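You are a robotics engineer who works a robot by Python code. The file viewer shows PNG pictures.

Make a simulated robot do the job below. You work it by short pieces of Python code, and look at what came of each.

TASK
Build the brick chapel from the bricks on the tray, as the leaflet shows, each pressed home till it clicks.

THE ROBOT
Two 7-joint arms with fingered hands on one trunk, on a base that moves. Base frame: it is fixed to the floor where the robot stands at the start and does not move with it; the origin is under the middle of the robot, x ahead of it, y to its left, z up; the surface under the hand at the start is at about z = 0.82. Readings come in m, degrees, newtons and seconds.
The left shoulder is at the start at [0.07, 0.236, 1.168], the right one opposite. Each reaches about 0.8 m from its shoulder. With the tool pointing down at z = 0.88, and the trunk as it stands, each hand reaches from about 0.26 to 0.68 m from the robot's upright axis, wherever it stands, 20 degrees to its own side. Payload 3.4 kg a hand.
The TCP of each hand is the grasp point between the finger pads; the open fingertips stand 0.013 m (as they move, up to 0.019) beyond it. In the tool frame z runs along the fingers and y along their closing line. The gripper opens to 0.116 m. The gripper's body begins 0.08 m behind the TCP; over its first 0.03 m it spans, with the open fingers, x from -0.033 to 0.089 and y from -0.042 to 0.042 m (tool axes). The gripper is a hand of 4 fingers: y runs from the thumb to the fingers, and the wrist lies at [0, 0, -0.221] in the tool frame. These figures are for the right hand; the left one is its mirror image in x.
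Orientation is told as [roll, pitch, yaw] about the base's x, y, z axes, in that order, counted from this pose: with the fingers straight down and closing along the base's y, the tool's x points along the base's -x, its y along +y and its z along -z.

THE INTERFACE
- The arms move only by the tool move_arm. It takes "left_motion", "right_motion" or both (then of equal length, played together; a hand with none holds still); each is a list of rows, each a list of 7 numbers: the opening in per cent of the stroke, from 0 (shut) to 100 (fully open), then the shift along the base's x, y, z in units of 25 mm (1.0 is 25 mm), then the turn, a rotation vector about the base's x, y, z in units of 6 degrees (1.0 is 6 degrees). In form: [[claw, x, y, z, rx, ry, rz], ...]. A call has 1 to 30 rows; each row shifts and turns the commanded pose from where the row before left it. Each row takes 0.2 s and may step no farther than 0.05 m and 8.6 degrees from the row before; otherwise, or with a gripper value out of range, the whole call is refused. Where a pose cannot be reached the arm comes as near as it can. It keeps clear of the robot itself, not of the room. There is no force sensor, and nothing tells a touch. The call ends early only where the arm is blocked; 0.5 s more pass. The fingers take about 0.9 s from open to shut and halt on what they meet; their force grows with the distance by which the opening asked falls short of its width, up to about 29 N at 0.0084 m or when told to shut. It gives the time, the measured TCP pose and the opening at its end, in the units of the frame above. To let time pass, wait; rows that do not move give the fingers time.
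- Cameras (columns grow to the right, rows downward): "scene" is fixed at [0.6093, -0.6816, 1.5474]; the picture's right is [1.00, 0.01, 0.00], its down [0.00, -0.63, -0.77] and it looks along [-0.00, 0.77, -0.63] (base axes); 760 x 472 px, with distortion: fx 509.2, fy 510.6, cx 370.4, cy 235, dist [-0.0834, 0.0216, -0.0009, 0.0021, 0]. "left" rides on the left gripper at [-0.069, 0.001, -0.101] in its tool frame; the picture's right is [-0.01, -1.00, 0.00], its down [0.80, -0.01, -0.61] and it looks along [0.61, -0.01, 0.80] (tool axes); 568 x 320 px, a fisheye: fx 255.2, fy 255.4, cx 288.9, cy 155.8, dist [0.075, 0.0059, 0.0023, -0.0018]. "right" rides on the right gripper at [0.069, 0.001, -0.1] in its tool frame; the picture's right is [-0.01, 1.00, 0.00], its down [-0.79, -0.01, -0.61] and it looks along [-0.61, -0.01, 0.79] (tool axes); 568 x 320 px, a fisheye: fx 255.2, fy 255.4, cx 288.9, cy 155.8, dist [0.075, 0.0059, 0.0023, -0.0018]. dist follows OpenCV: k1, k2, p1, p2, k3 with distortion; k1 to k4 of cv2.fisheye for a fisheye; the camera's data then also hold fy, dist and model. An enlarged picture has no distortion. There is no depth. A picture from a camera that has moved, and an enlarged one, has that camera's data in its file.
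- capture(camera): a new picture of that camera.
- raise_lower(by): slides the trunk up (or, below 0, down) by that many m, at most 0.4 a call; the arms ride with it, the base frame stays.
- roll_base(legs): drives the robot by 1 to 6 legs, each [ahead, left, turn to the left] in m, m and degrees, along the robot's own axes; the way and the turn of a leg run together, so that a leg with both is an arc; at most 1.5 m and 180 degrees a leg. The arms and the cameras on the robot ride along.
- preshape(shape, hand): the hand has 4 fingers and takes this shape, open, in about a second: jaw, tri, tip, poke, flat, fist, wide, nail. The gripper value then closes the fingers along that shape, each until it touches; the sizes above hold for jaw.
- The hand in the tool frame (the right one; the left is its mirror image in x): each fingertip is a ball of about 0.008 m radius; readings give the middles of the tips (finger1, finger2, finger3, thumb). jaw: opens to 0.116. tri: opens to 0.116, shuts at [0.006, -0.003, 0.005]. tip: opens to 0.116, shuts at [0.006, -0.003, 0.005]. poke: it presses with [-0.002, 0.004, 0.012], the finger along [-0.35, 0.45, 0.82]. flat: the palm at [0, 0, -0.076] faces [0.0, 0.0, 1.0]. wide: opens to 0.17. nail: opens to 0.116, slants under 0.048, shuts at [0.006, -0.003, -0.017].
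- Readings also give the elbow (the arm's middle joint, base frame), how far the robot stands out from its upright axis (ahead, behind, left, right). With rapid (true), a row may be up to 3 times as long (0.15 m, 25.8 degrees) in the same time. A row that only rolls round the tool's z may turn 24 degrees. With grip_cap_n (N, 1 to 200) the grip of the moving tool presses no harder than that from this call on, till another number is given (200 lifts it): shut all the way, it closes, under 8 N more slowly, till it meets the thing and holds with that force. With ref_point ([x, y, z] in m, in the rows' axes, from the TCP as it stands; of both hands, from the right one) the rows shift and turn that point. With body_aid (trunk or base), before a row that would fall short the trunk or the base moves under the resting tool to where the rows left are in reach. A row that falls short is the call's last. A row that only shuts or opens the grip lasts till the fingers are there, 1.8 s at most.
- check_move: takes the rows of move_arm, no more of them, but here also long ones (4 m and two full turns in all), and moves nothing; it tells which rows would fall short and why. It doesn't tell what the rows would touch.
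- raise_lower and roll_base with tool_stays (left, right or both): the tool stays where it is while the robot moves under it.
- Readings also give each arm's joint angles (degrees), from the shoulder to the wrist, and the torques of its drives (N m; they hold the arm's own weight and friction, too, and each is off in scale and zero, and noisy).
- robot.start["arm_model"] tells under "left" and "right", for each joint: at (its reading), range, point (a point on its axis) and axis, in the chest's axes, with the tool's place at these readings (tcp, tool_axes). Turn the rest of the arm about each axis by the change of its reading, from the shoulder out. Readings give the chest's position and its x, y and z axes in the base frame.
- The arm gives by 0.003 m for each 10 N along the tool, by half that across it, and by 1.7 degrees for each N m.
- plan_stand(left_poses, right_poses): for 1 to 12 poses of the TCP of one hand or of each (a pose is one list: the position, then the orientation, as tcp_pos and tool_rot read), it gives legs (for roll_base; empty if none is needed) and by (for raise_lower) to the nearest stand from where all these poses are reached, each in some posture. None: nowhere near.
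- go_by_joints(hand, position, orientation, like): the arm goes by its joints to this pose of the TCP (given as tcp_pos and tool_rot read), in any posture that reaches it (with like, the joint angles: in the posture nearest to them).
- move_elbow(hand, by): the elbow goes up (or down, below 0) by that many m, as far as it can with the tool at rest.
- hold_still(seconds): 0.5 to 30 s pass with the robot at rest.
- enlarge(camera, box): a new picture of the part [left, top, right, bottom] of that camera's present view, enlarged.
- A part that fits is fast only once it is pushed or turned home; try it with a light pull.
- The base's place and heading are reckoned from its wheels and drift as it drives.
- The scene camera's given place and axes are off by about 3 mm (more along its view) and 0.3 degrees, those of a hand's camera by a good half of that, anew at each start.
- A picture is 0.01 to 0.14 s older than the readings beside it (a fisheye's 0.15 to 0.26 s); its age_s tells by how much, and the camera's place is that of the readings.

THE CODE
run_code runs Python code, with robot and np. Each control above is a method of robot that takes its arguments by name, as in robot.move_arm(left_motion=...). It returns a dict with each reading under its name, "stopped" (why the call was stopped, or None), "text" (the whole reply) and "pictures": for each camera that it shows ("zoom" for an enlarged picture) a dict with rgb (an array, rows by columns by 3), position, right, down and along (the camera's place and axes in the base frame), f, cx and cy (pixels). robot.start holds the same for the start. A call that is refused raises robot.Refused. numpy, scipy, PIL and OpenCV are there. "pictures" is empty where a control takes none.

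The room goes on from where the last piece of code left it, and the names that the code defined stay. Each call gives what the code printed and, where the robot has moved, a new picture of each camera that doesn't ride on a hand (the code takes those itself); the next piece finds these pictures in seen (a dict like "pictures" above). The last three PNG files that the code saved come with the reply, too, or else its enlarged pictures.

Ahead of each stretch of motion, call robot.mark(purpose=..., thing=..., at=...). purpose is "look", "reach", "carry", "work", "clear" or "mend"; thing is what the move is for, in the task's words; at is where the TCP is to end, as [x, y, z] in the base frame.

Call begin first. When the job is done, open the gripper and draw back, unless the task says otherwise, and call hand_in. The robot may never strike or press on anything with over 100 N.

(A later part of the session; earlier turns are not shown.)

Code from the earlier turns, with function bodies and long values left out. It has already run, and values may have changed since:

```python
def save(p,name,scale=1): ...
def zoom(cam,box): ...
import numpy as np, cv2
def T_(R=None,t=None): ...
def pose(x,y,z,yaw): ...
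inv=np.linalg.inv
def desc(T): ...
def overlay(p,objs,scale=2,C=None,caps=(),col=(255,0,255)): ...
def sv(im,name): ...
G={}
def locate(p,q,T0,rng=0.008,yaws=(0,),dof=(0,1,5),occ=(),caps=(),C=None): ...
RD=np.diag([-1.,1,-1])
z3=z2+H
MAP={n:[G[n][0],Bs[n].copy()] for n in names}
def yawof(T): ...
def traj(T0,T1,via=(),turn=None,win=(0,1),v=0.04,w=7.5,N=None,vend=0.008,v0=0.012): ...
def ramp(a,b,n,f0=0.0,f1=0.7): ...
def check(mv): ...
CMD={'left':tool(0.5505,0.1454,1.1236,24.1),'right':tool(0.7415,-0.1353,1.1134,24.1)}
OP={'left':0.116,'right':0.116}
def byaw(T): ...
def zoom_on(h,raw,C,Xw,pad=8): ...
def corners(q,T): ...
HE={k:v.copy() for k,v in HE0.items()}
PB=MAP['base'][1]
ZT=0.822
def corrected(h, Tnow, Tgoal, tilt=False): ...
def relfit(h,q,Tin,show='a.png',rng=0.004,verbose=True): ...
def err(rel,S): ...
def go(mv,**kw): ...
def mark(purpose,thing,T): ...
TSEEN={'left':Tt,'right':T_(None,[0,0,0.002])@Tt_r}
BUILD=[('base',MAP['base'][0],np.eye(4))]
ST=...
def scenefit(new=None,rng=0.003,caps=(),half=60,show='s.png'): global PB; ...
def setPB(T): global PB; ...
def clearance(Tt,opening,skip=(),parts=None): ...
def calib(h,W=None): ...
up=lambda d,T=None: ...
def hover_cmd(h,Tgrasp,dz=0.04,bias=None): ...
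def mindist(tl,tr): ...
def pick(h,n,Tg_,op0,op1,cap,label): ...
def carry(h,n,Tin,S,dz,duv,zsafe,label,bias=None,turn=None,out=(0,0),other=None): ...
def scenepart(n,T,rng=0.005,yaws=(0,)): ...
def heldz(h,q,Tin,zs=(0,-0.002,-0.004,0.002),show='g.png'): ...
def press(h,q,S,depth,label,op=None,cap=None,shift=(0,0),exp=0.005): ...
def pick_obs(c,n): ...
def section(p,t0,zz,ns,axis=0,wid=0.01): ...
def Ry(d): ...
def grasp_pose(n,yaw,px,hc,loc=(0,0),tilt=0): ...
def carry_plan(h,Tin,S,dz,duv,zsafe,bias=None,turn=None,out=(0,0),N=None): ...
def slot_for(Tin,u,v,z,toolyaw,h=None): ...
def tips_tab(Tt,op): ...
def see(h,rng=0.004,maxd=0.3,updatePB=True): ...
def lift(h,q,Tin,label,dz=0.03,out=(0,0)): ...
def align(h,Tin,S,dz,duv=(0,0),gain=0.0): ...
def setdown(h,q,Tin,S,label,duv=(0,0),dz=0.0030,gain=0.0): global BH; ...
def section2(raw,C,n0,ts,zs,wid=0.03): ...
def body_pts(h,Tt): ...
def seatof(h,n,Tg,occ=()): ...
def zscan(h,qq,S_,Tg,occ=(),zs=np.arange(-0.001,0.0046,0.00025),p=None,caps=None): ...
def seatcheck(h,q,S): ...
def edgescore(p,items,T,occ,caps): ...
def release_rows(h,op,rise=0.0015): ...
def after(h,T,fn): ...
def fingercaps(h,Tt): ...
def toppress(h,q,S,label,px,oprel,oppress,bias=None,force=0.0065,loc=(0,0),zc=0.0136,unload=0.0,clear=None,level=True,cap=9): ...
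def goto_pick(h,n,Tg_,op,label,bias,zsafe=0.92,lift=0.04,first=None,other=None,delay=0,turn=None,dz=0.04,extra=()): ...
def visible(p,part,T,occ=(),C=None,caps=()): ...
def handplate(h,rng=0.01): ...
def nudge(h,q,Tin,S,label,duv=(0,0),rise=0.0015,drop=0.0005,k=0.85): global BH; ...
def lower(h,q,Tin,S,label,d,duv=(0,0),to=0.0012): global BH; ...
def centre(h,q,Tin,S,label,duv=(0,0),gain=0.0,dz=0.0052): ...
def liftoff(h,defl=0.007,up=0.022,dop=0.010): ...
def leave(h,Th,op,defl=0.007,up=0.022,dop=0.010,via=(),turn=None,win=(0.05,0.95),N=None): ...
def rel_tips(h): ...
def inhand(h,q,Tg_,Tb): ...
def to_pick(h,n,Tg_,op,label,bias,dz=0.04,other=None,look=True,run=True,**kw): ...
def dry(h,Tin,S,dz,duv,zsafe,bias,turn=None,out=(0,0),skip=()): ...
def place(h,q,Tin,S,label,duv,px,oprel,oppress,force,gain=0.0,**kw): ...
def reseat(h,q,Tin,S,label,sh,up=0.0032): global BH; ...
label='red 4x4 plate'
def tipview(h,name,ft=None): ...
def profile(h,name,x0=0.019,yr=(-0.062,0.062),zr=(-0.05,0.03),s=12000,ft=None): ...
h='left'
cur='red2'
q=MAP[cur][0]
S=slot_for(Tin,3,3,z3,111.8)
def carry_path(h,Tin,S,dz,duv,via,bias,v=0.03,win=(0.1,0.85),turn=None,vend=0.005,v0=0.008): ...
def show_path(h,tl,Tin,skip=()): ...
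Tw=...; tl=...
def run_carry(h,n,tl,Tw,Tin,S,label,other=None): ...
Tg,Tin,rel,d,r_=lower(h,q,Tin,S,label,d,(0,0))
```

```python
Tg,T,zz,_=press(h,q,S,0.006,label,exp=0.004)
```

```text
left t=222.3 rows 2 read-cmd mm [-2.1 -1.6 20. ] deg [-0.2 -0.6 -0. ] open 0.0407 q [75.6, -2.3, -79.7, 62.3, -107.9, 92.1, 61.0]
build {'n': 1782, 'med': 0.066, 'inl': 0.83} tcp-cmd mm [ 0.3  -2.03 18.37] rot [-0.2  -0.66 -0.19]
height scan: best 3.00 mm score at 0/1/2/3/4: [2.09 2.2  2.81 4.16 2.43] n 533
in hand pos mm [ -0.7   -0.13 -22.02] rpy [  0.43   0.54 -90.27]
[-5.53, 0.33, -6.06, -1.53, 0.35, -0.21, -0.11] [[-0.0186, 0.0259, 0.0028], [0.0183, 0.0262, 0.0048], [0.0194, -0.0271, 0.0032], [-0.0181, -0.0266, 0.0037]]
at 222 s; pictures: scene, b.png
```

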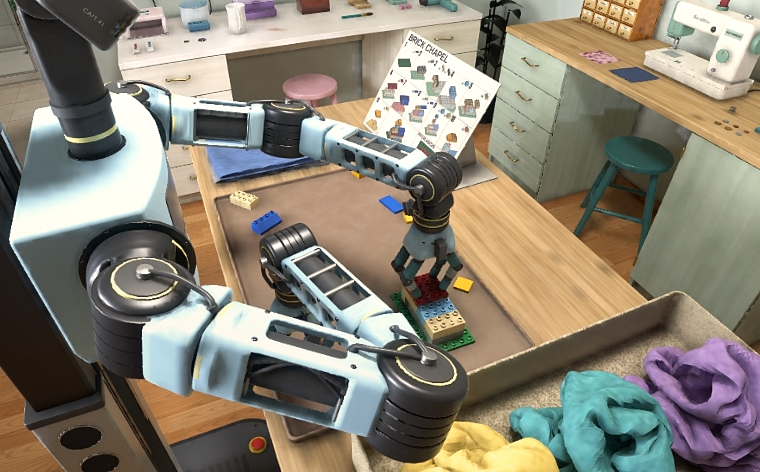

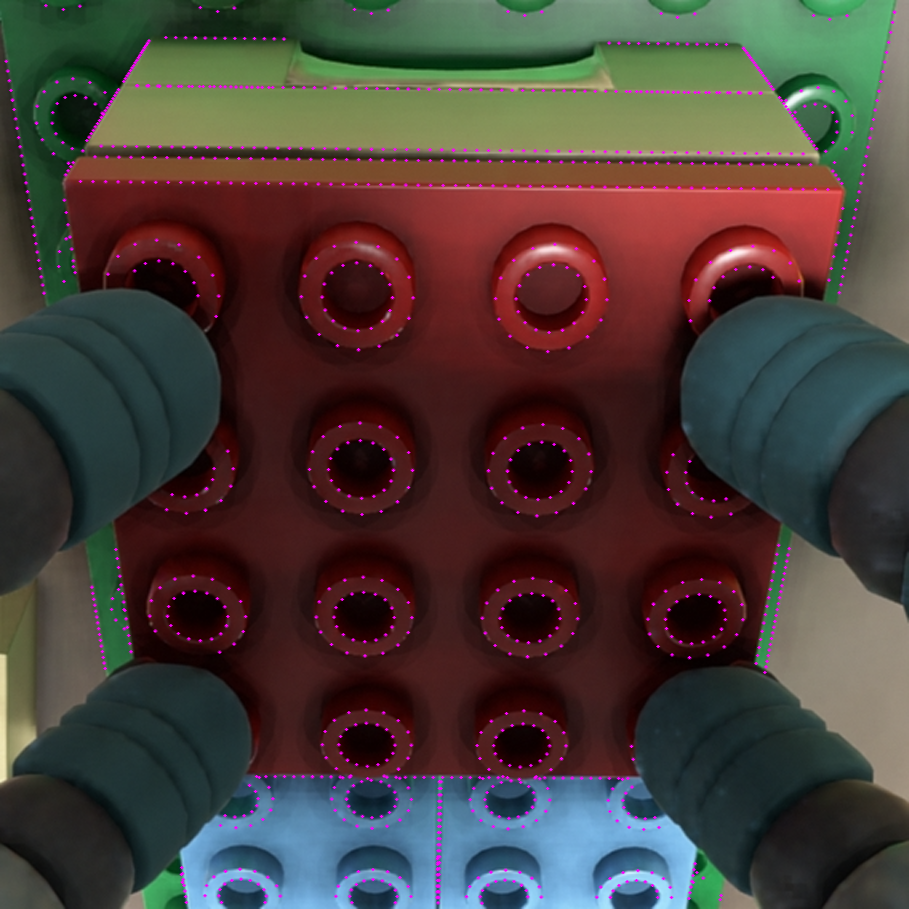

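```python
Tg,T,zz,_=press(h,q,S,0.0055,label,exp=0.004)
```

```text
left t=223.1 rows 2 read-cmd mm [-3.2 -1.5 21.8] deg [-0.1 -0.7 -0. ] open 0.0413 q [75.3, -2.4, -80.0, 62.0, -108.1, 91.6, 60.9]
build {'n': 1819, 'med': 0.065, 'inl': 0.85} tcp-cmd mm [-0.36 -2.3  20.37] rot [-0.09 -0.87 -0.19]
height scan: best -0.25 mm score at 0/1/2/3/4: [4.   2.31 1.98 1.98 1.84] n 530
in hand pos mm [ -0.72  -0.75 -21.78] rpy [  0.41   0.77 -90.26]
[-8.98, 0.32, -8.03, -2.12, 0.52, -0.5, -0.11] [[-0.0186, 0.0259, 0.0028], [0.0196, 0.0266, 0.0029], [0.0194, -0.0271, 0.0032], [-0.0184, -0.0276, 0.0044]]
at 223 s; pictures: scene, b.png
```

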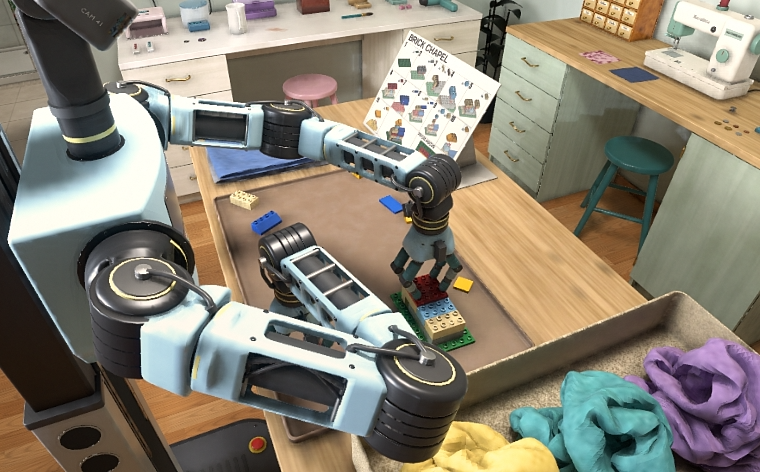

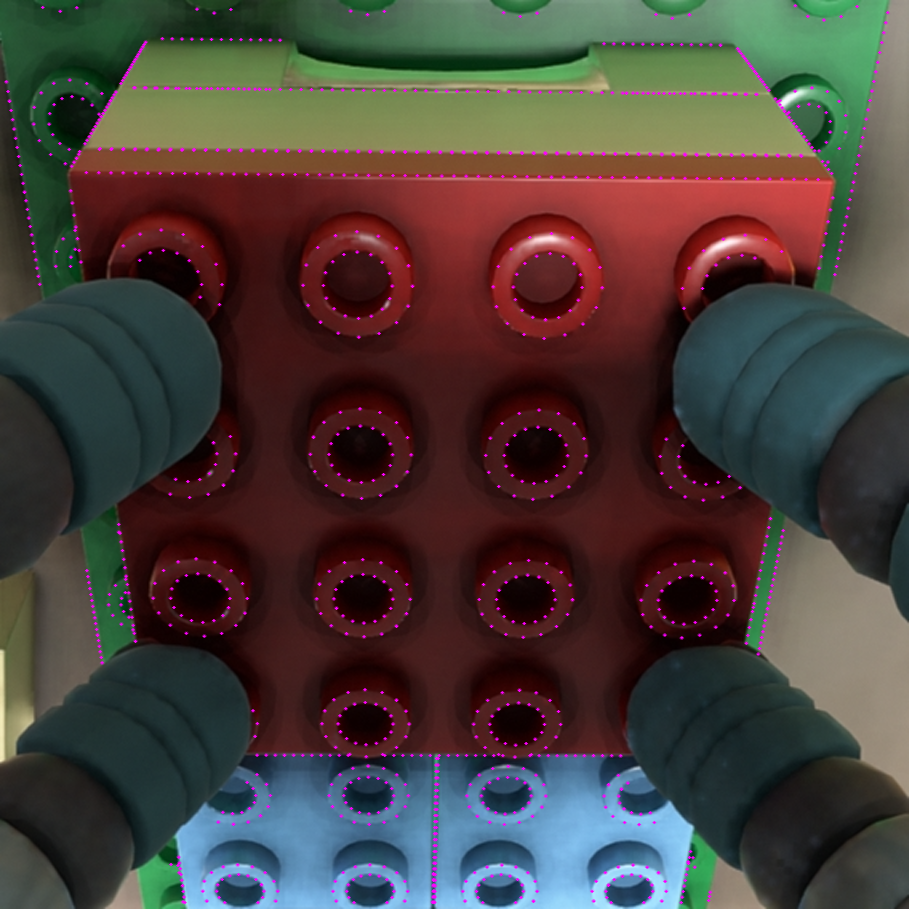

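```python
BUILD.append((cur,q,S)); setPB(PB)
# left: unload, open, rise, go to the blue slope
Tg_l=grasp_pose('bs2',byaw(MAP['bs2'][1])+90,-0.019,0.015,loc=(0,0.004)); print(yawof(Tg_l),clearance(Tg_l,0.076))
Th=hover_cmd('left',Tg_l,0.04,(0.0005,-0.001,0.0005))
A=CMD['left']; up=[T_(None,[0,0,z_])@A for z_ in (0.009,0.017,0.0205,0.026,0.040)]
a=up[-1]; tl=up+traj(a,Th,via=[a[:3,3]+[0,0,0.008]],win=(0.05,0.95),v0=0.018)
opl=[0.044,0.050,0.052,0.052,0.052]+ramp(0.052,0.076,len(tl)-5,0.05,0.85)
# right: where the plate lies now
h='right'; cur='red1'; q=MAP[cur][0]
Tt,pics,items,C2,raw=see(h,updatePB=False)
Tr,info=heldz(h,q,inv(TSEEN[h])@MAP[cur][1],zs=(0,0.002,-0.002),show=None)
MAP[cur]=[q,TSEEN[h]@Tr]
Tg_r=grasp_pose(cur,byaw(MAP[cur][1])+90,0,0.018)
Tg_r[2,3]=TSEEN[h][2,3]-(Tr[2,3]-0.0229)
Tc=corrected(h,TSEEN[h],Tg_r); print('right shift',(Tc[:3,3]-CMD[h][:3,3])*1e3,yawof(Tc)-yawof(CMD[h]))
mid=Tc.copy(); mid[2,3]=CMD[h][2,3]-0.0005
tr=[mid,Tc,Tc,Tc]; opr=[0.046+0.002,0.048,0.040,0.020]
d=len(tl)-2
mv={'left':(tl+[tl[-1]]*2,opl+[opl[-1]]*2),'right':([CMD[h]]*d+tr,[OP[h]]*d+opr)}
print(check(mv),[float(clearance(T,o)[0][0]) for T,o in zip(tl,opl)],mindist(tl,[CMD['right']]))
```

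```text
140.75278025324607 [(np.float64(6.1), 'bs2'), (np.float64(66.4), 'tan4'), (np.float64(204.1), 'btile')]
seen ['red1'] med px 0.53 tcp-cmd mm [4.99 0.08 0.38] rot [ 0.06  0.06 -1.4 ] 
in hand pos mm [  0.21  12.09 -26.3 ] rpy [ -0.42  -0.08 -88.99] {'n': 514, 'med': 0.071, 'inl': 0.93}
right shift [-11.3782  -4.2066  -3.3969] 1.007501549296407
every row is in reach (20 rows) [-10.2, -5.1, -1.5, 3.9, 17.8, 22.0, 20.2, 33.0, 61.3, 74.8, 97.8, 125.9, 101.1, 68.5, 41.9, 28.7, 26.7, 26.1] 0.222
at 223 s; pictures: scene, 976_zoom.png, 977_zoom.png, 979_zoom.png
```

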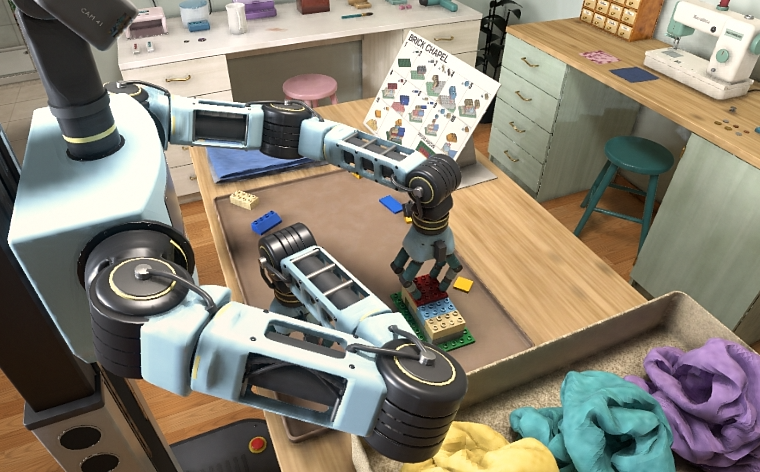

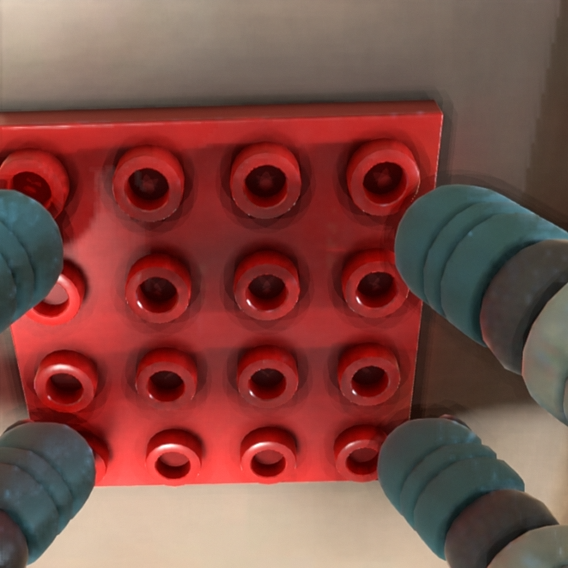

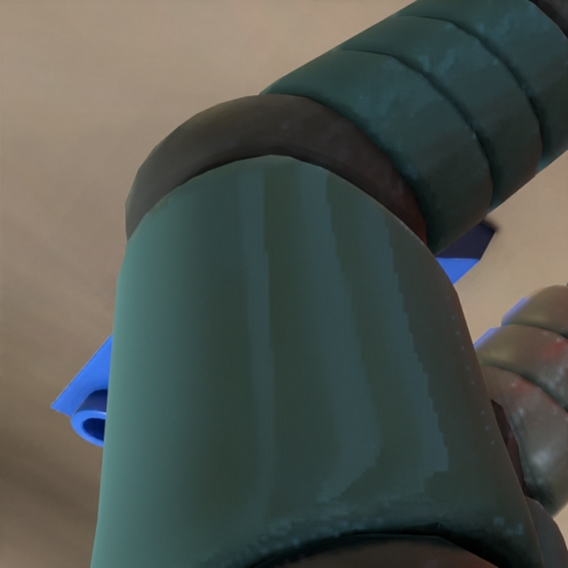

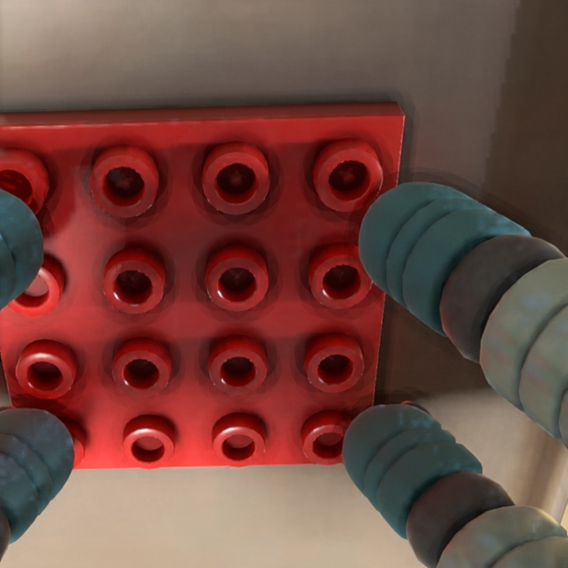

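```python
MAP['red1']=[q,pose(0.5002,-0.14557,ZT,22.965)]
mv={'left':(tl,opl)}; c=check(mv); assert c.startswith('every')
mark('reach','blue 2x4 slope',Th); go(mv)
Tt,pics,items,C2,raw=see('left',updatePB=False); save(raw,'r.png',1.5)
Tr,info=heldz('right',q,T_(RD)@pose(-0.0009,-0.0015,-0.0258,-89),zs=(0,0.002,-0.002),show='g.png')
Tp,i1=scenefit(rng=0.006)
```

```text
left t=228.0 rows 18 read-cmd mm [-2.6 -0.2  1.2] deg [ 0.  -0.1  0. ] open 0.0755 q [55.9, 91.0, -72.6, 143.5, -103.4, 79.5, 80.7]
seen ['bs2'] med px 0.26 tcp-cmd mm [-2.74  1.72 -0.05] rot [-0.06  0.03  0.16] 
in hand pos mm [ -0.18  -1.27 -25.63] rpy [ -0.4   -0.29 -88.95] {'n': 642, 'med': 0.063, 'inl': 0.95}
plate moved pos mm [-0.3  -0.52  0.  ] rpy [0.   0.   0.18] {'n': 3314, 'med': 0.125, 'inl': 0.73}
at 228 s; pictures: scene, r.png, g.png, s.png
```

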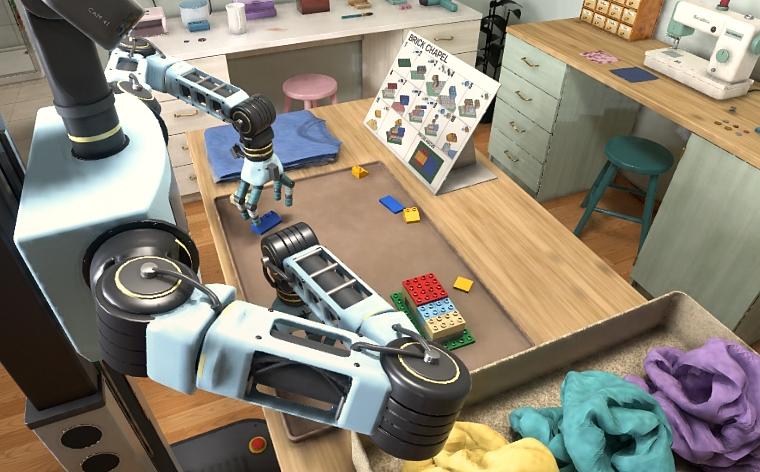

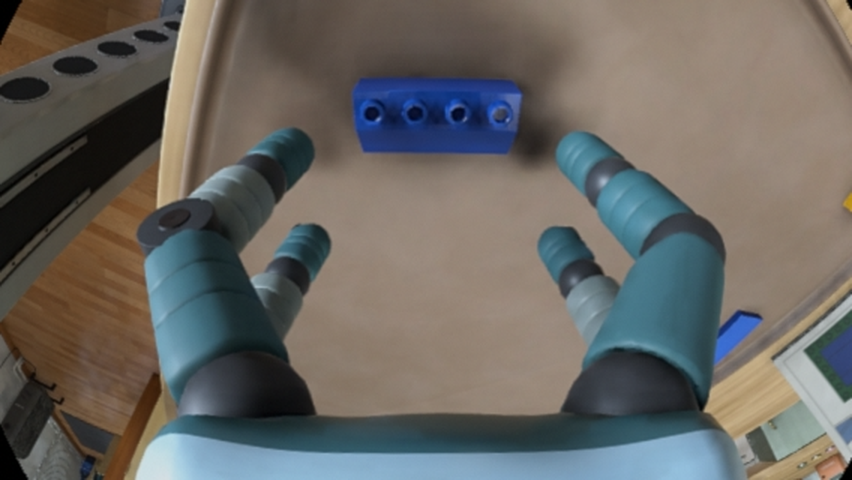

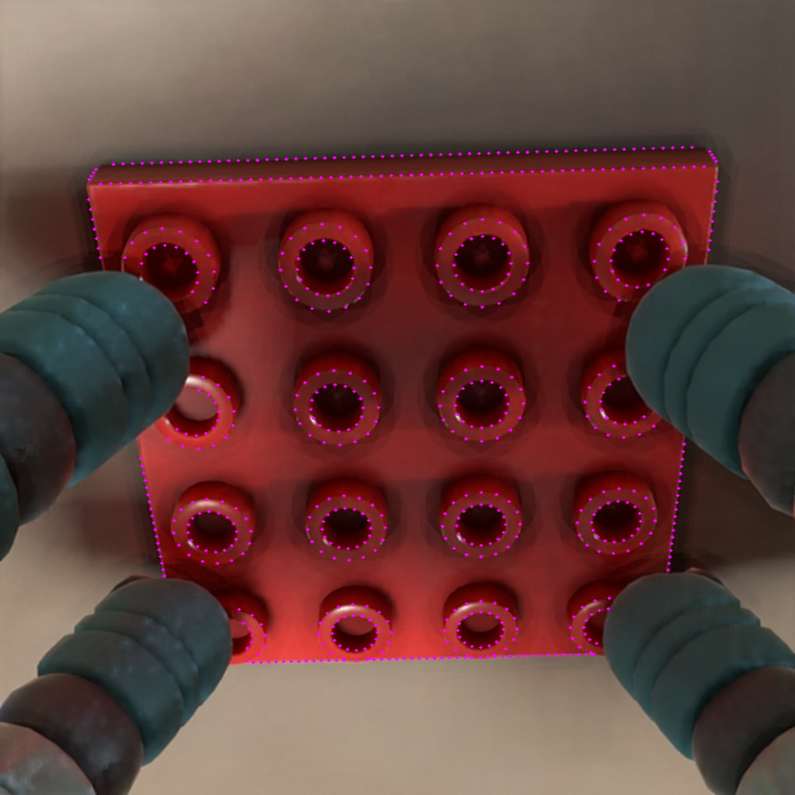

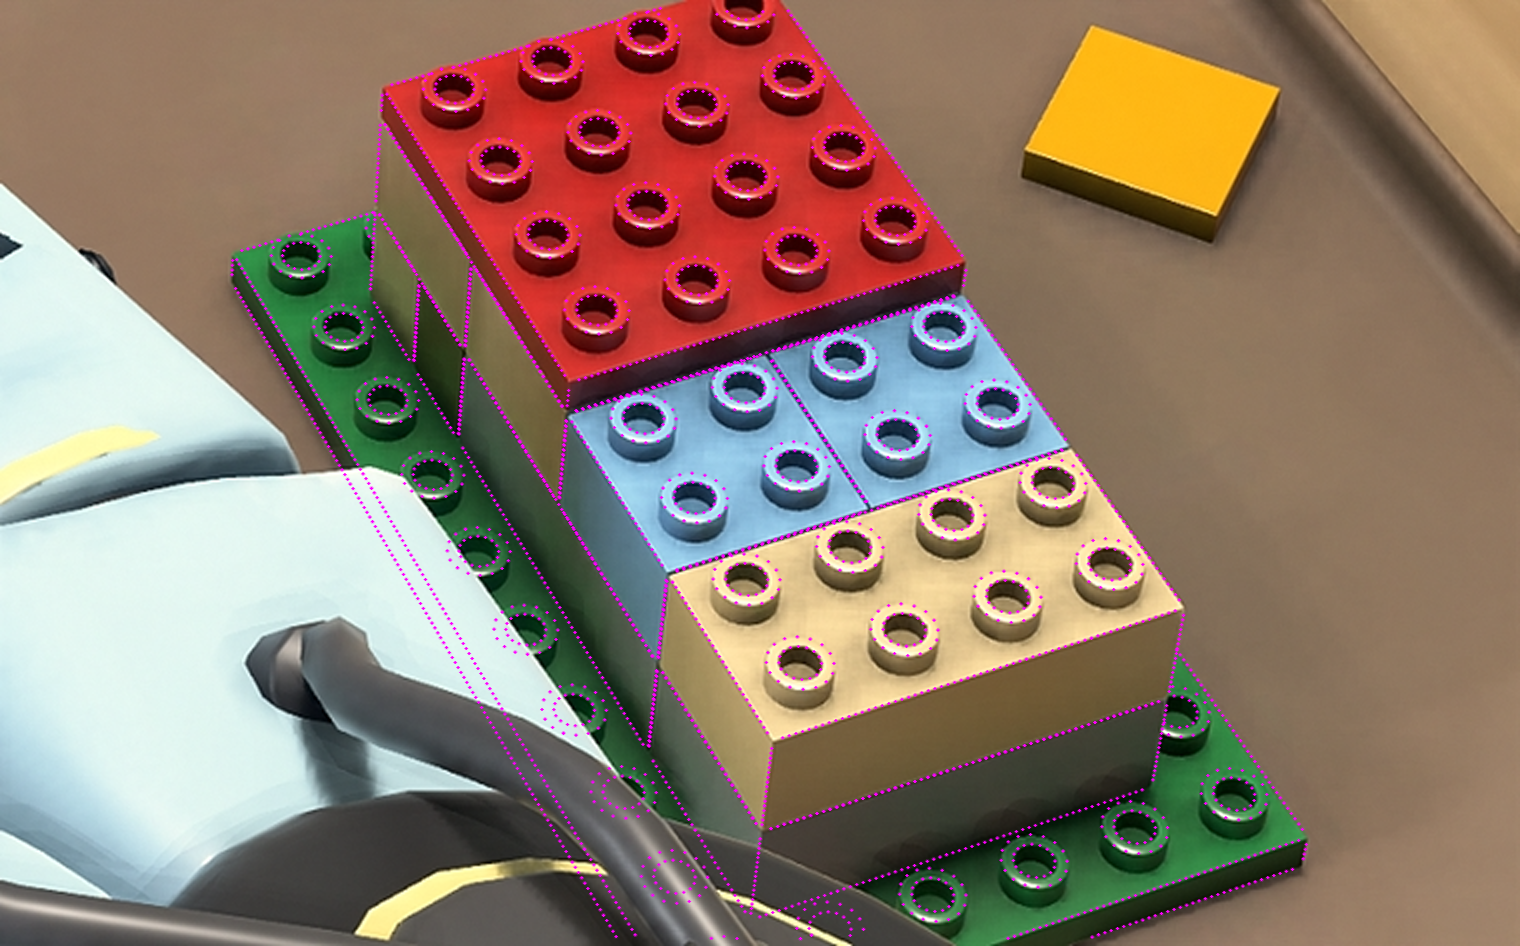

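```python
setPB(Tp)
h='right'; cur='red1'; q=MAP[cur][0]
TSEEN[h]=MAP[cur][1]@inv(Tr)
Tg_r=grasp_pose(cur,byaw(MAP[cur][1])+90,0,0.0177)
Tc=corrected(h,TSEEN[h],Tg_r); print('right shift',(Tc[:3,3]-CMD[h][:3,3])*1e3,yawof(Tc)-yawof(CMD[h]))
mid=Tc.copy(); mid[2,3]=CMD[h][2,3]-0.0008
mv={h:([mid,Tc,Tc,Tc],[0.044,0.044,0.040,0.020])}; c=check(mv); assert c.startswith('every')
mark('mend',label,Tc); go(mv,grip_cap_n=3)
Tin,info=heldz(h,q,T_(RD)@pose(0,0,-0.0238,-90),zs=(0,0.002,-0.002),show='g.png'); print(ST[h+'_fingertips'])
```

```text
right shift [ 1.0574  0.4254 -2.941 ] 1.0489494699960176
right t=229.2 rows 4 read-cmd mm [-2.3 -0.   1.2] deg [-0.1  0.2 -0.2] open 0.0393 q [74.9, 38.5, -101.7, 138.4, -113.6, 85.1, 101.9]
in hand pos mm [ -0.68  -0.42 -23.87] rpy [ -0.38  -0.51 -89.98] {'n': 591, 'med': 0.062, 'inl': 0.92}
[[0.0186, 0.0274, 0.0055], [-0.0185, 0.0271, 0.0044], [-0.0189, -0.0255, 0.0039], [0.0189, -0.0265, 0.0037]]
at 229 s; pictures: scene, g.png
```

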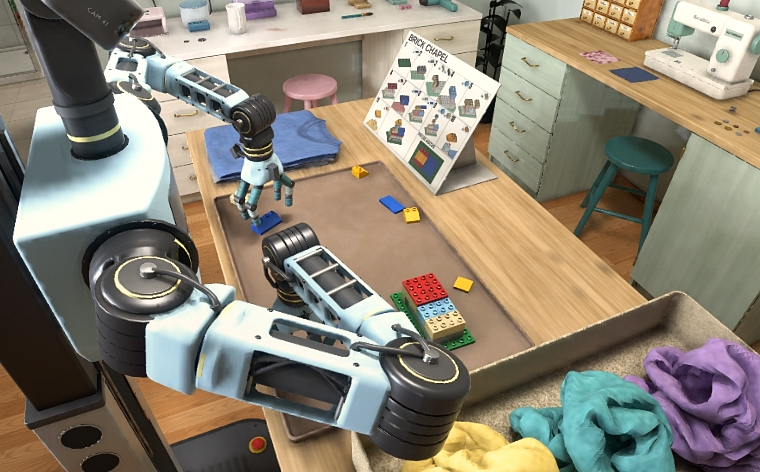

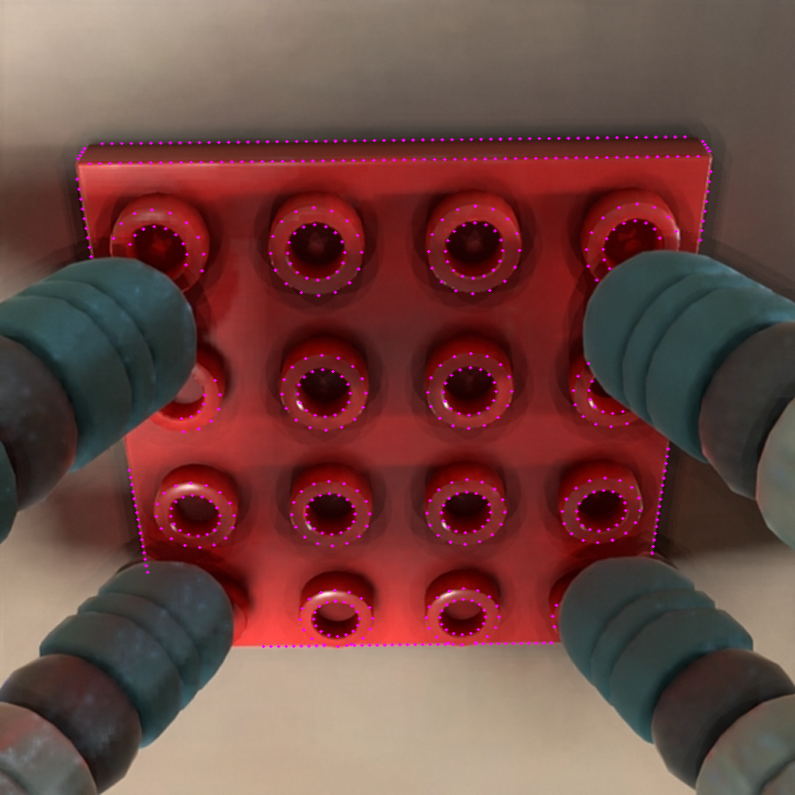

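```python
tl=[T_(None,[0,0,z_])@CMD[h] for z_ in (0.0012,0.003,0.006,0.011)]
mark('carry',label,tl[-1]); go({h:(tl,OP[h])})
Tin,info=heldz(h,q,Tin,zs=(0,-0.002,-0.004,-0.009)); print(ST[h+'_fingertips'],ST[h+'_opening'])
S=slot_for(Tin,7,3,z3,111.8); print(desc(S))
tl,Tw=carry_path(h,Tin,S,0.0095,(0.003,0),lambda a,e:[a+[0.002,0,0.022],np.r_[(a+0.2*(e-a))[:2],a[2]+0.038],np.r_[(a+0.5*(e-a))[:2],e[2]+0.010],e+[0,0,0.010]],(-0.0013,-0.0015,0.0005))
show_path(h,tl,Tin,skip=(cur,))
```

```text
right t=230.4 rows 4 read-cmd mm [-2.9 -0.   0.8] deg [-0.   0.1 -0.2] open 0.0381 q [75.9, 38.6, -100.3, 139.4, -111.8, 86.2, 102.3]
in hand pos mm [ -0.82  -0.65 -24.58] rpy [ -0.43  -0.34 -89.73] {'n': 585, 'med': 0.064, 'inl': 0.92}
[[0.0189, 0.0267, 0.0044], [-0.0185, 0.0271, 0.0044], [-0.0189, -0.0255, 0.0039], [0.0189, -0.0265, 0.0037]] 0.0381
pos mm [32.   0.  44.8] rpy [ 0.  0. 90.]
every row is in reach (11 rows) 0.373
[ 0.5083 -0.1417  0.8712] 114.4 uvz [  4.9 -11.8  24.6] [(41.6, 'bs1')]
[ 0.5294 -0.1367  0.8861] 114.3 uvz [  5.1 -10.5  39.5] [(39.6, 'bs1')]
[ 0.5567 -0.13    0.8945] 113.9 uvz [ 5.3 -8.8 47.9] [(38.4, 'bs1')]
[ 0.5844 -0.1233  0.9014] 113.5 uvz [ 5.6 -7.  54.8] [(44.6, 'bs1')]
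[ 0.6125 -0.1166  0.9065] 113.0 uvz [ 5.9 -5.2 59.9] [(49.6, 'bs1')]
[ 0.6409 -0.1099  0.9092] 112.5 uvz [ 6.2 -3.4 62.6] [(49.0, 'red2')]
[ 0.6694 -0.1031  0.9103] 112.1 uvz [ 6.4 -1.6 63.7] [(29.3, 'red2')]
[ 0.698  -0.0963  0.9103] 111.8 uvz [ 6.7  0.2 63.7] [(21.1, 'red2')]
[ 0.7232 -0.0903  0.9095] 111.7 uvz [ 6.9  1.8 62.9] [(21.6, 'red2')]
[ 0.7399 -0.0863  0.9072] 111.7 uvz [ 7.1  2.9 60.7] [(20.6, 'red2')]
[ 0.7436 -0.0854  0.9004] 111.7 uvz [ 7.1  3.1 53.8] [(15.1, 'red2')]
at 230 s; pictures: scene, g.png
```

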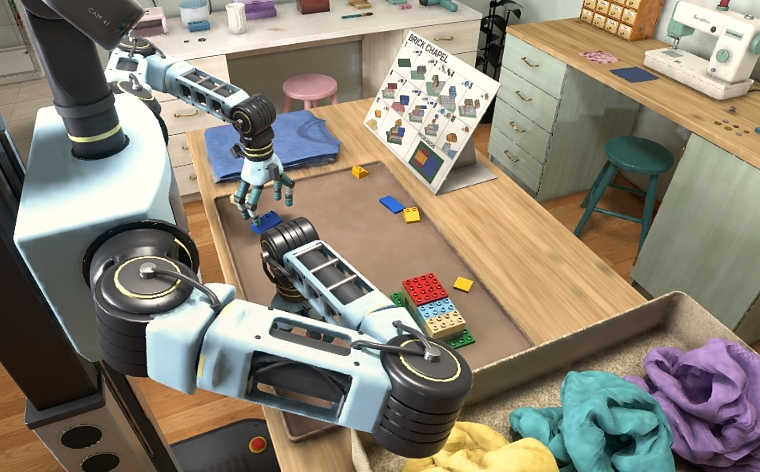

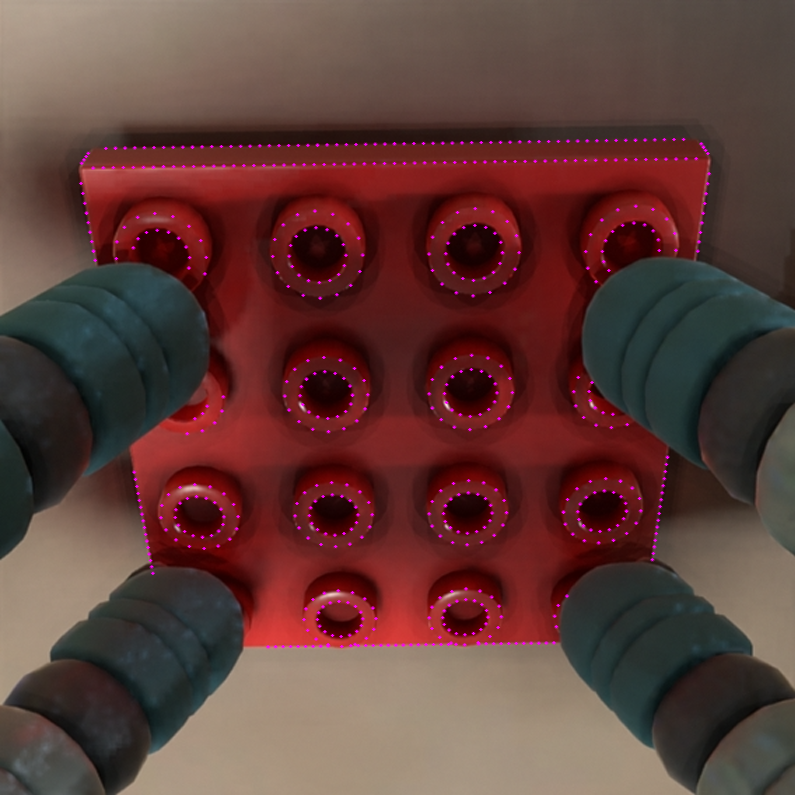

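```python
A=CMD[h]
tl=[T_(None,[0,0,z_])@A for z_ in (-0.007,-0.0115,-0.0135,-0.0135,-0.0115,-0.008,-0.002)]
mark('mend',label,tl[-1]); go({h:(tl,OP[h])})
Tin,info=heldz(h,q,Tin,zs=(0,0.001,-0.004,-0.009)); print(ST[h+'_fingertips'],ST[h+'_opening'])
```

```text
right t=232.3 rows 7 read-cmd mm [-2.6 -0.7  1.1] deg [-0.   0.1 -0.2] open 0.0381 q [75.5, 38.8, -100.4, 139.1, -112.1, 86.1, 101.9]
in hand pos mm [ -1.01  -0.77 -24.54] rpy [ -0.56  -0.21 -89.61] {'n': 585, 'med': 0.059, 'inl': 0.9}
[[0.0189, 0.0267, 0.0044], [-0.0185, 0.0271, 0.0044], [-0.0189, -0.0255, 0.0039], [0.0189, -0.0265, 0.0037]] 0.0381
at 232 s; pictures: scene, g.png
```

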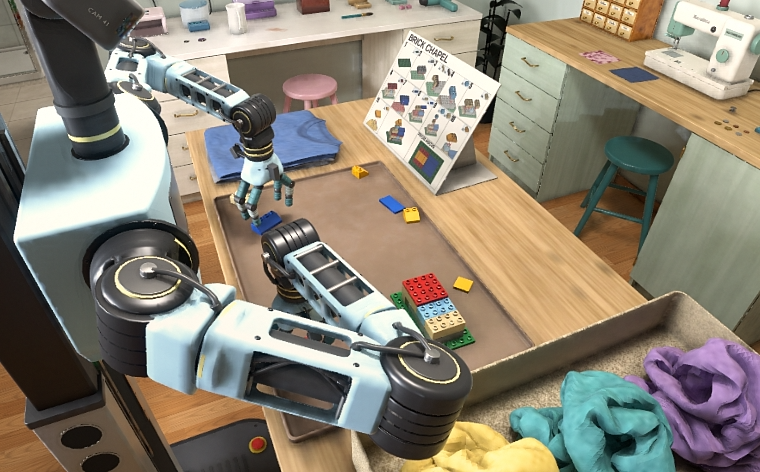

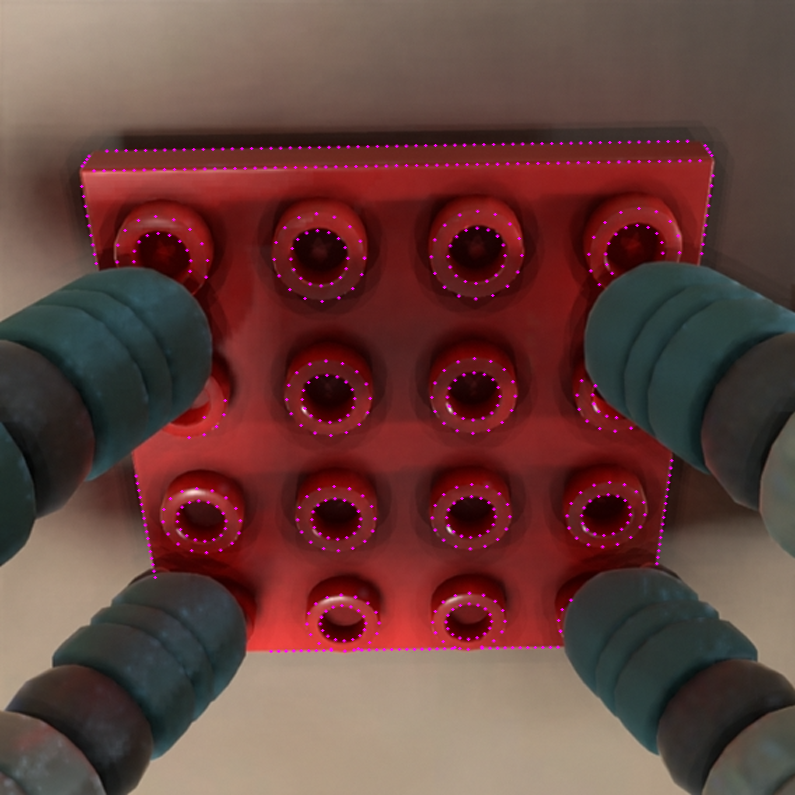

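```python
tl,Tw=carry_path(h,Tin,S,0.0095,(0.003,0),lambda a,e:[a+[0.002,0,0.022],np.r_[(a+0.2*(e-a))[:2],a[2]+0.040],np.r_[(a+0.5*(e-a))[:2],e[2]+0.010],e+[0,0,0.010]],(-0.0013,-0.0015,0.0005),v=0.027,v0=0.006)
Tg,Tin,rel=run_carry(h,cur,tl,Tw,Tin,S,label)
```

```text
right t=235.1 rows 12 read-cmd mm [-2.2 -0.2 -0. ] deg [-0.3  0.2  0.3] open 0.0188 q [83.7, 35.1, -89.6, 92.7, -95.3, 87.2, 60.1]
build {'n': 1682, 'med': 0.054, 'inl': 0.87} tcp-cmd mm [-2.3  -1.92  0.38] rot [-0.36  0.53 -0.  ]
held {'n': 286, 'med': 0.128, 'inl': 0.67} in hand pos mm [  1.29  -0.45 -25.25] rpy [  1.15  -0.91 -90.15]
off slot (u,v,z) mm [ 0.77 -1.66  8.65] rot deg [ 0.29  1.   -0.54]
[14.23, 0.59, 6.91, -0.17, -0.16, 0.02, 0.02] [[0.0188, 0.0178, 0.0054], [-0.0185, 0.018, 0.005], [-0.0194, -0.0184, 0.005], [0.019, -0.0183, 0.0049]]
at 235 s; pictures: scene, a.png
```

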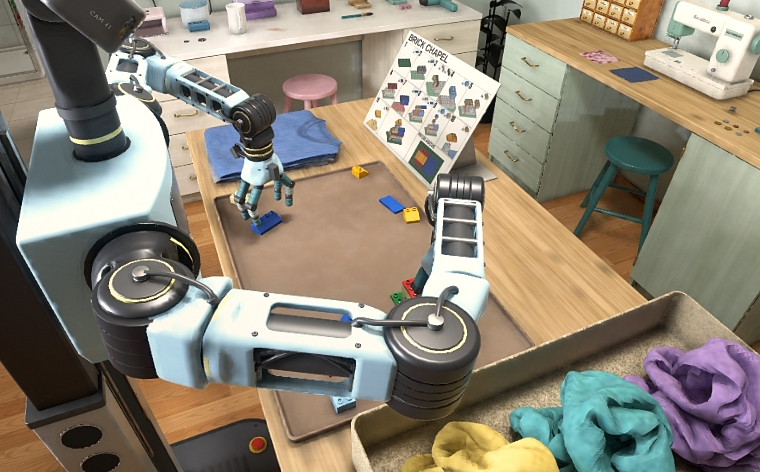

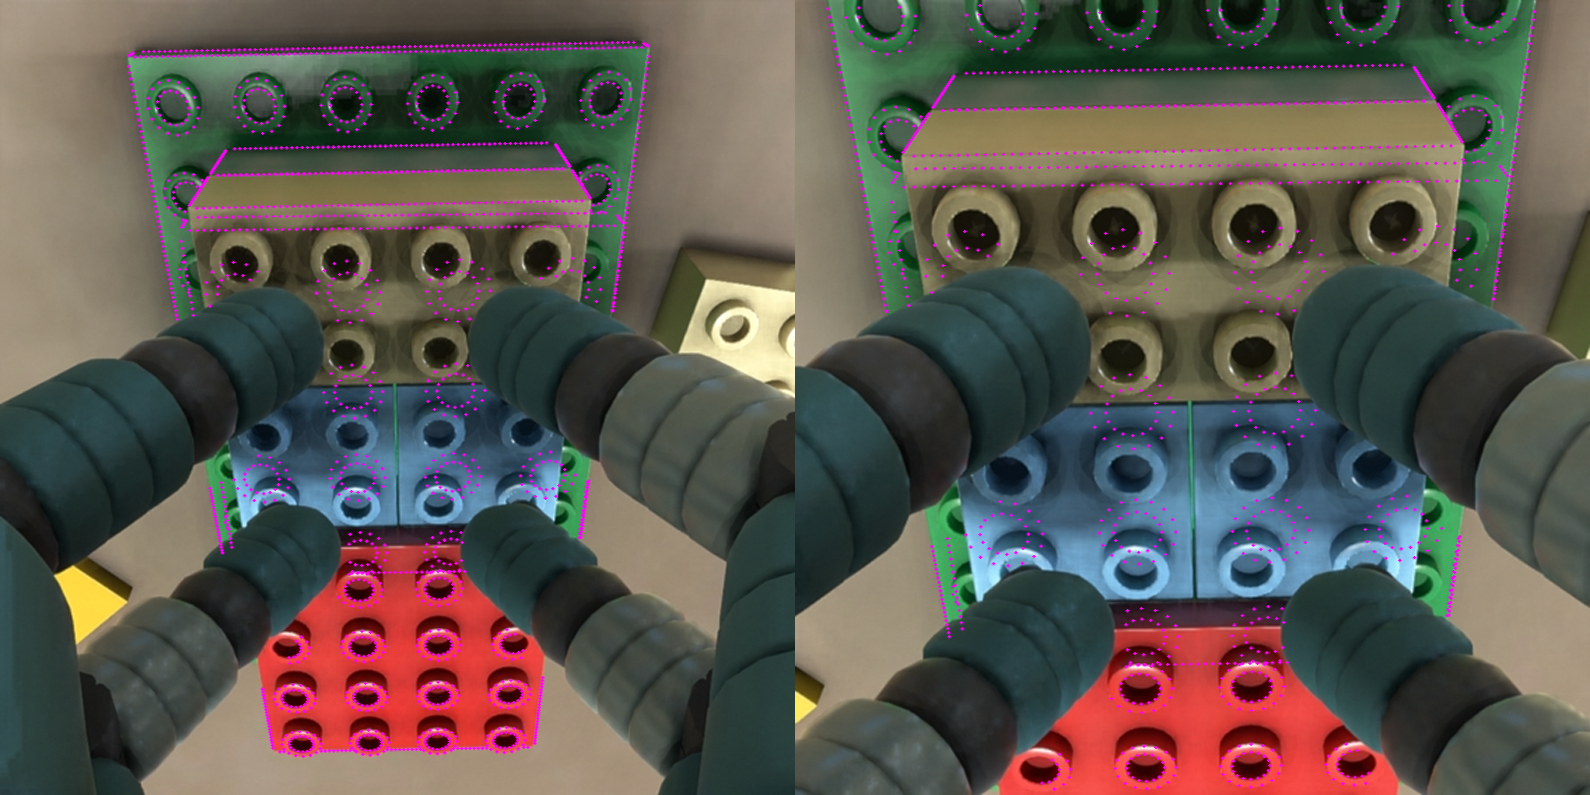

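```python
raw=robot.capture(camera='right')['pictures']['right']; save(raw,'r.png',2.5)
p=zoom('scene',[240,250,480,440]); save(p,'s.png',1.6)
raw=robot.capture(camera='left')['pictures']['left']; save(raw,'a.png',2)
```

```text
at 235 s; pictures: r.png, s.png, a.png
```

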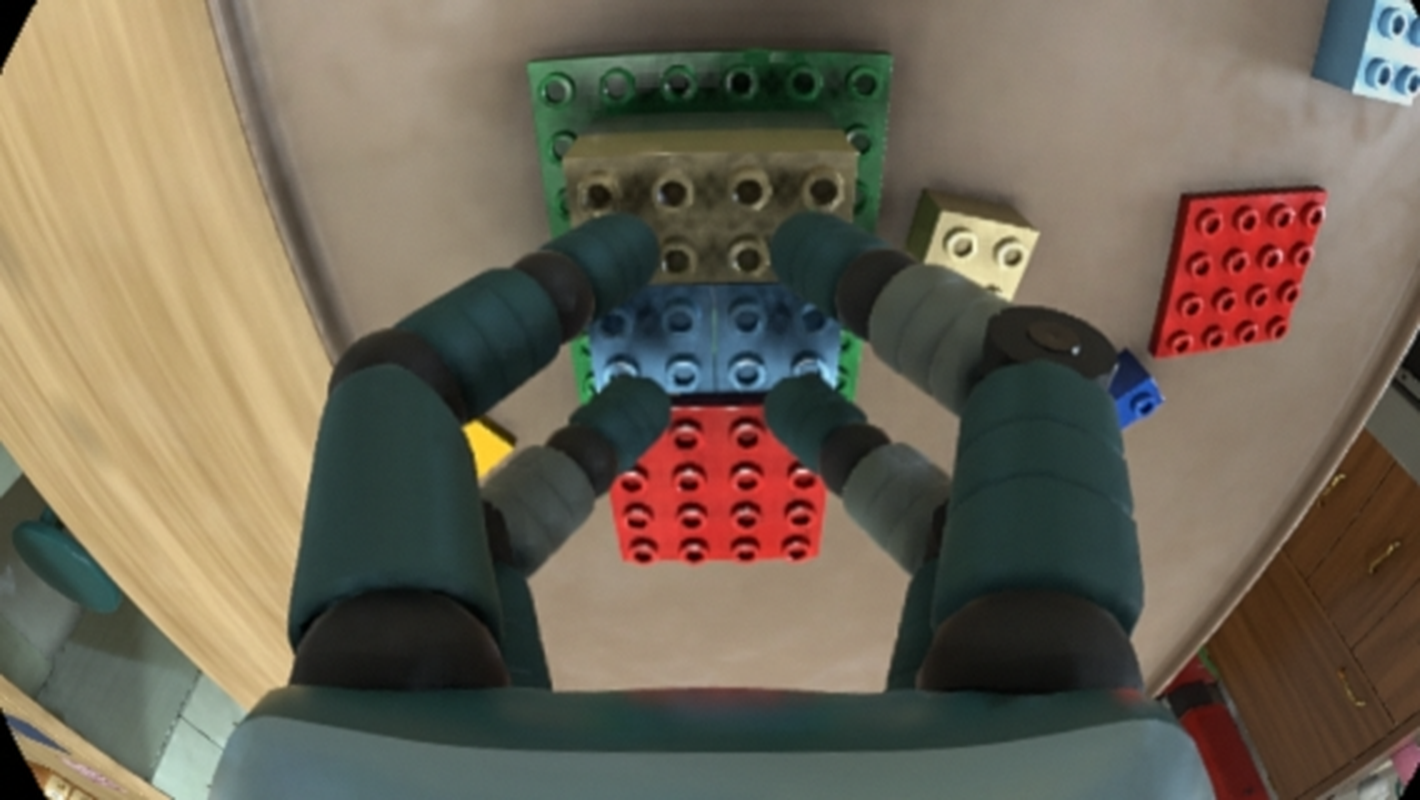

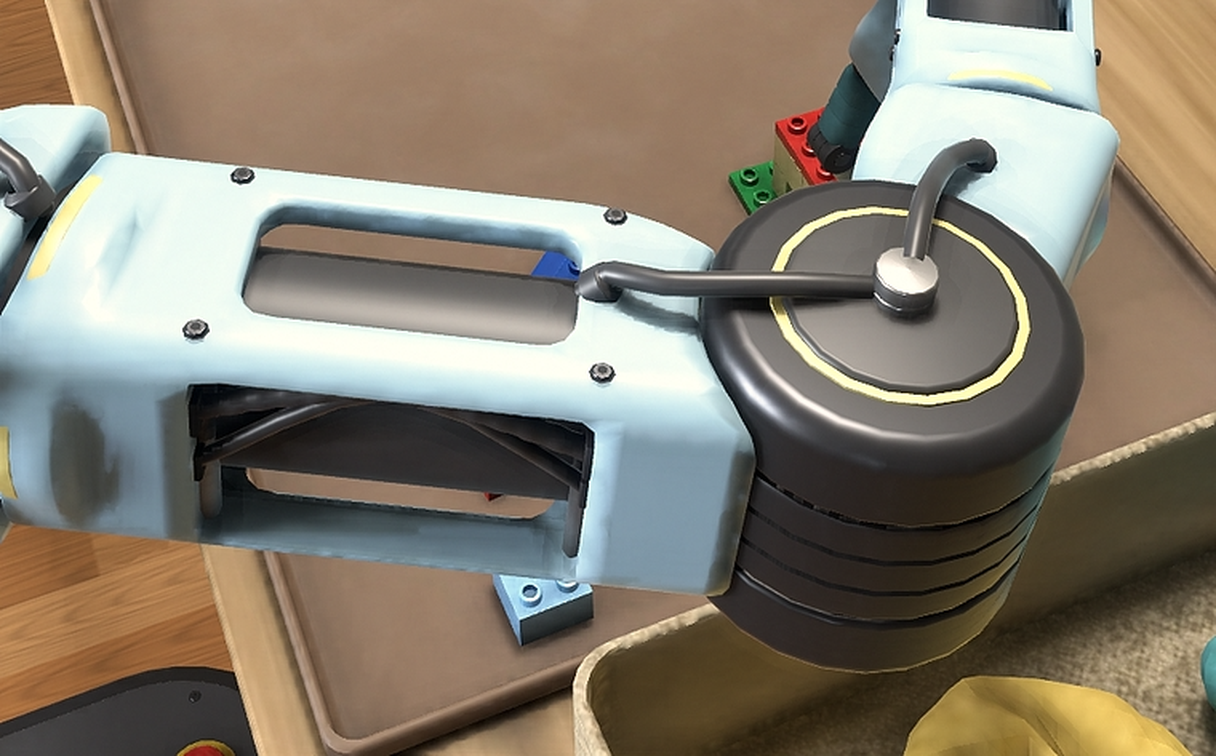

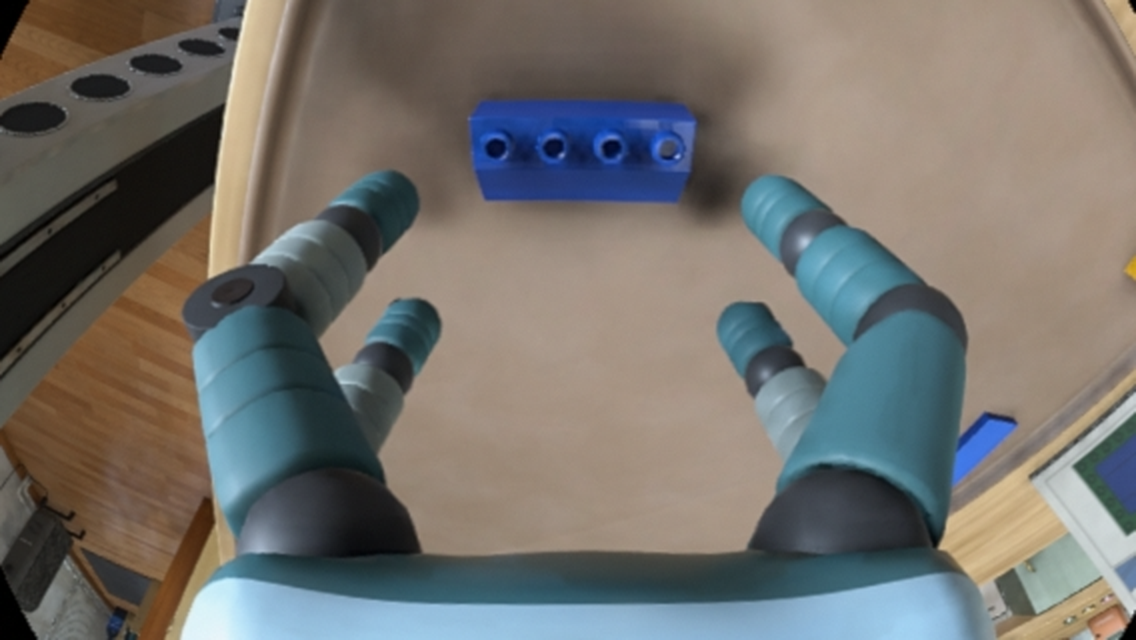

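```python
h='right'; raw=robot.capture(camera=h)['pictures'][h]; C=TSEEN[h]@HE[h]; caps=fingercaps(h,TSEEN[h])
def unproj(raw,C,uv,z):
    K=np.array([[raw['f'],0,raw['cx']],[0,raw.get('fy',raw['f']),raw['cy']],[0,0,1]]); D=np.array(raw['dist'],float)[:4]
    xy=cv2.fisheye.undistortPoints(np.array(uv,float).reshape(-1,1,2),K,D).reshape(-1,2)
    d=np.c_[xy,np.ones(len(xy))]@C[:3,:3].T; t=(z-C[2,3])/d[:,2]; return C[:3,3]+d*t[:,None]
Xc=unproj(raw,C,np.array([[1188,198],[1327,190],[1288,340],[1155,357]])/2.5,ZT+0.0064); print(Xc)
c=Xc.mean(0); e=(Xc[0]-Xc[1]+Xc[3]-Xc[2]); yw=np.degrees(np.arctan2(e[1],e[0])); print(c,yw)
q=G['red1'][0]; T0=pose(c[0],c[1],ZT,yw); p=zoom_on(h,raw,C,corners(q,T0),pad=10)
T2,info=locate(p,q,T0,0.004,yaws=(-3,0,3),caps=caps); print(desc(T2),info)
MAP['red1']=[q,T2]
sv(overlay(p,[MAP['red1'],MAP['bs1']],1.6,caps=caps),'a.png')
p=zoom_on(h,raw,C,np.vstack([corners(*MAP['bs1']),corners(*MAP['tan22'])]),pad=10); sv(overlay(p,[MAP['red1'],MAP['bs1'],MAP['tan22']],1.6,caps=caps),'b.png')
```

```text
[[ 0.6053 -0.1542  0.8284]
 [ 0.55   -0.1866  0.8284]
 [ 0.5127 -0.1332  0.8284]
 [ 0.5719 -0.1004  0.8284]]
[ 0.5599 -0.1436  0.8284] 29.638943884655344
pos mm [ 560.07 -143.03  822.  ] rpy [ 0.    0.   30.62] {'n': 839, 'med': 0.085, 'inl': 0.75}
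at 235 s; pictures: a.png, b.png
```

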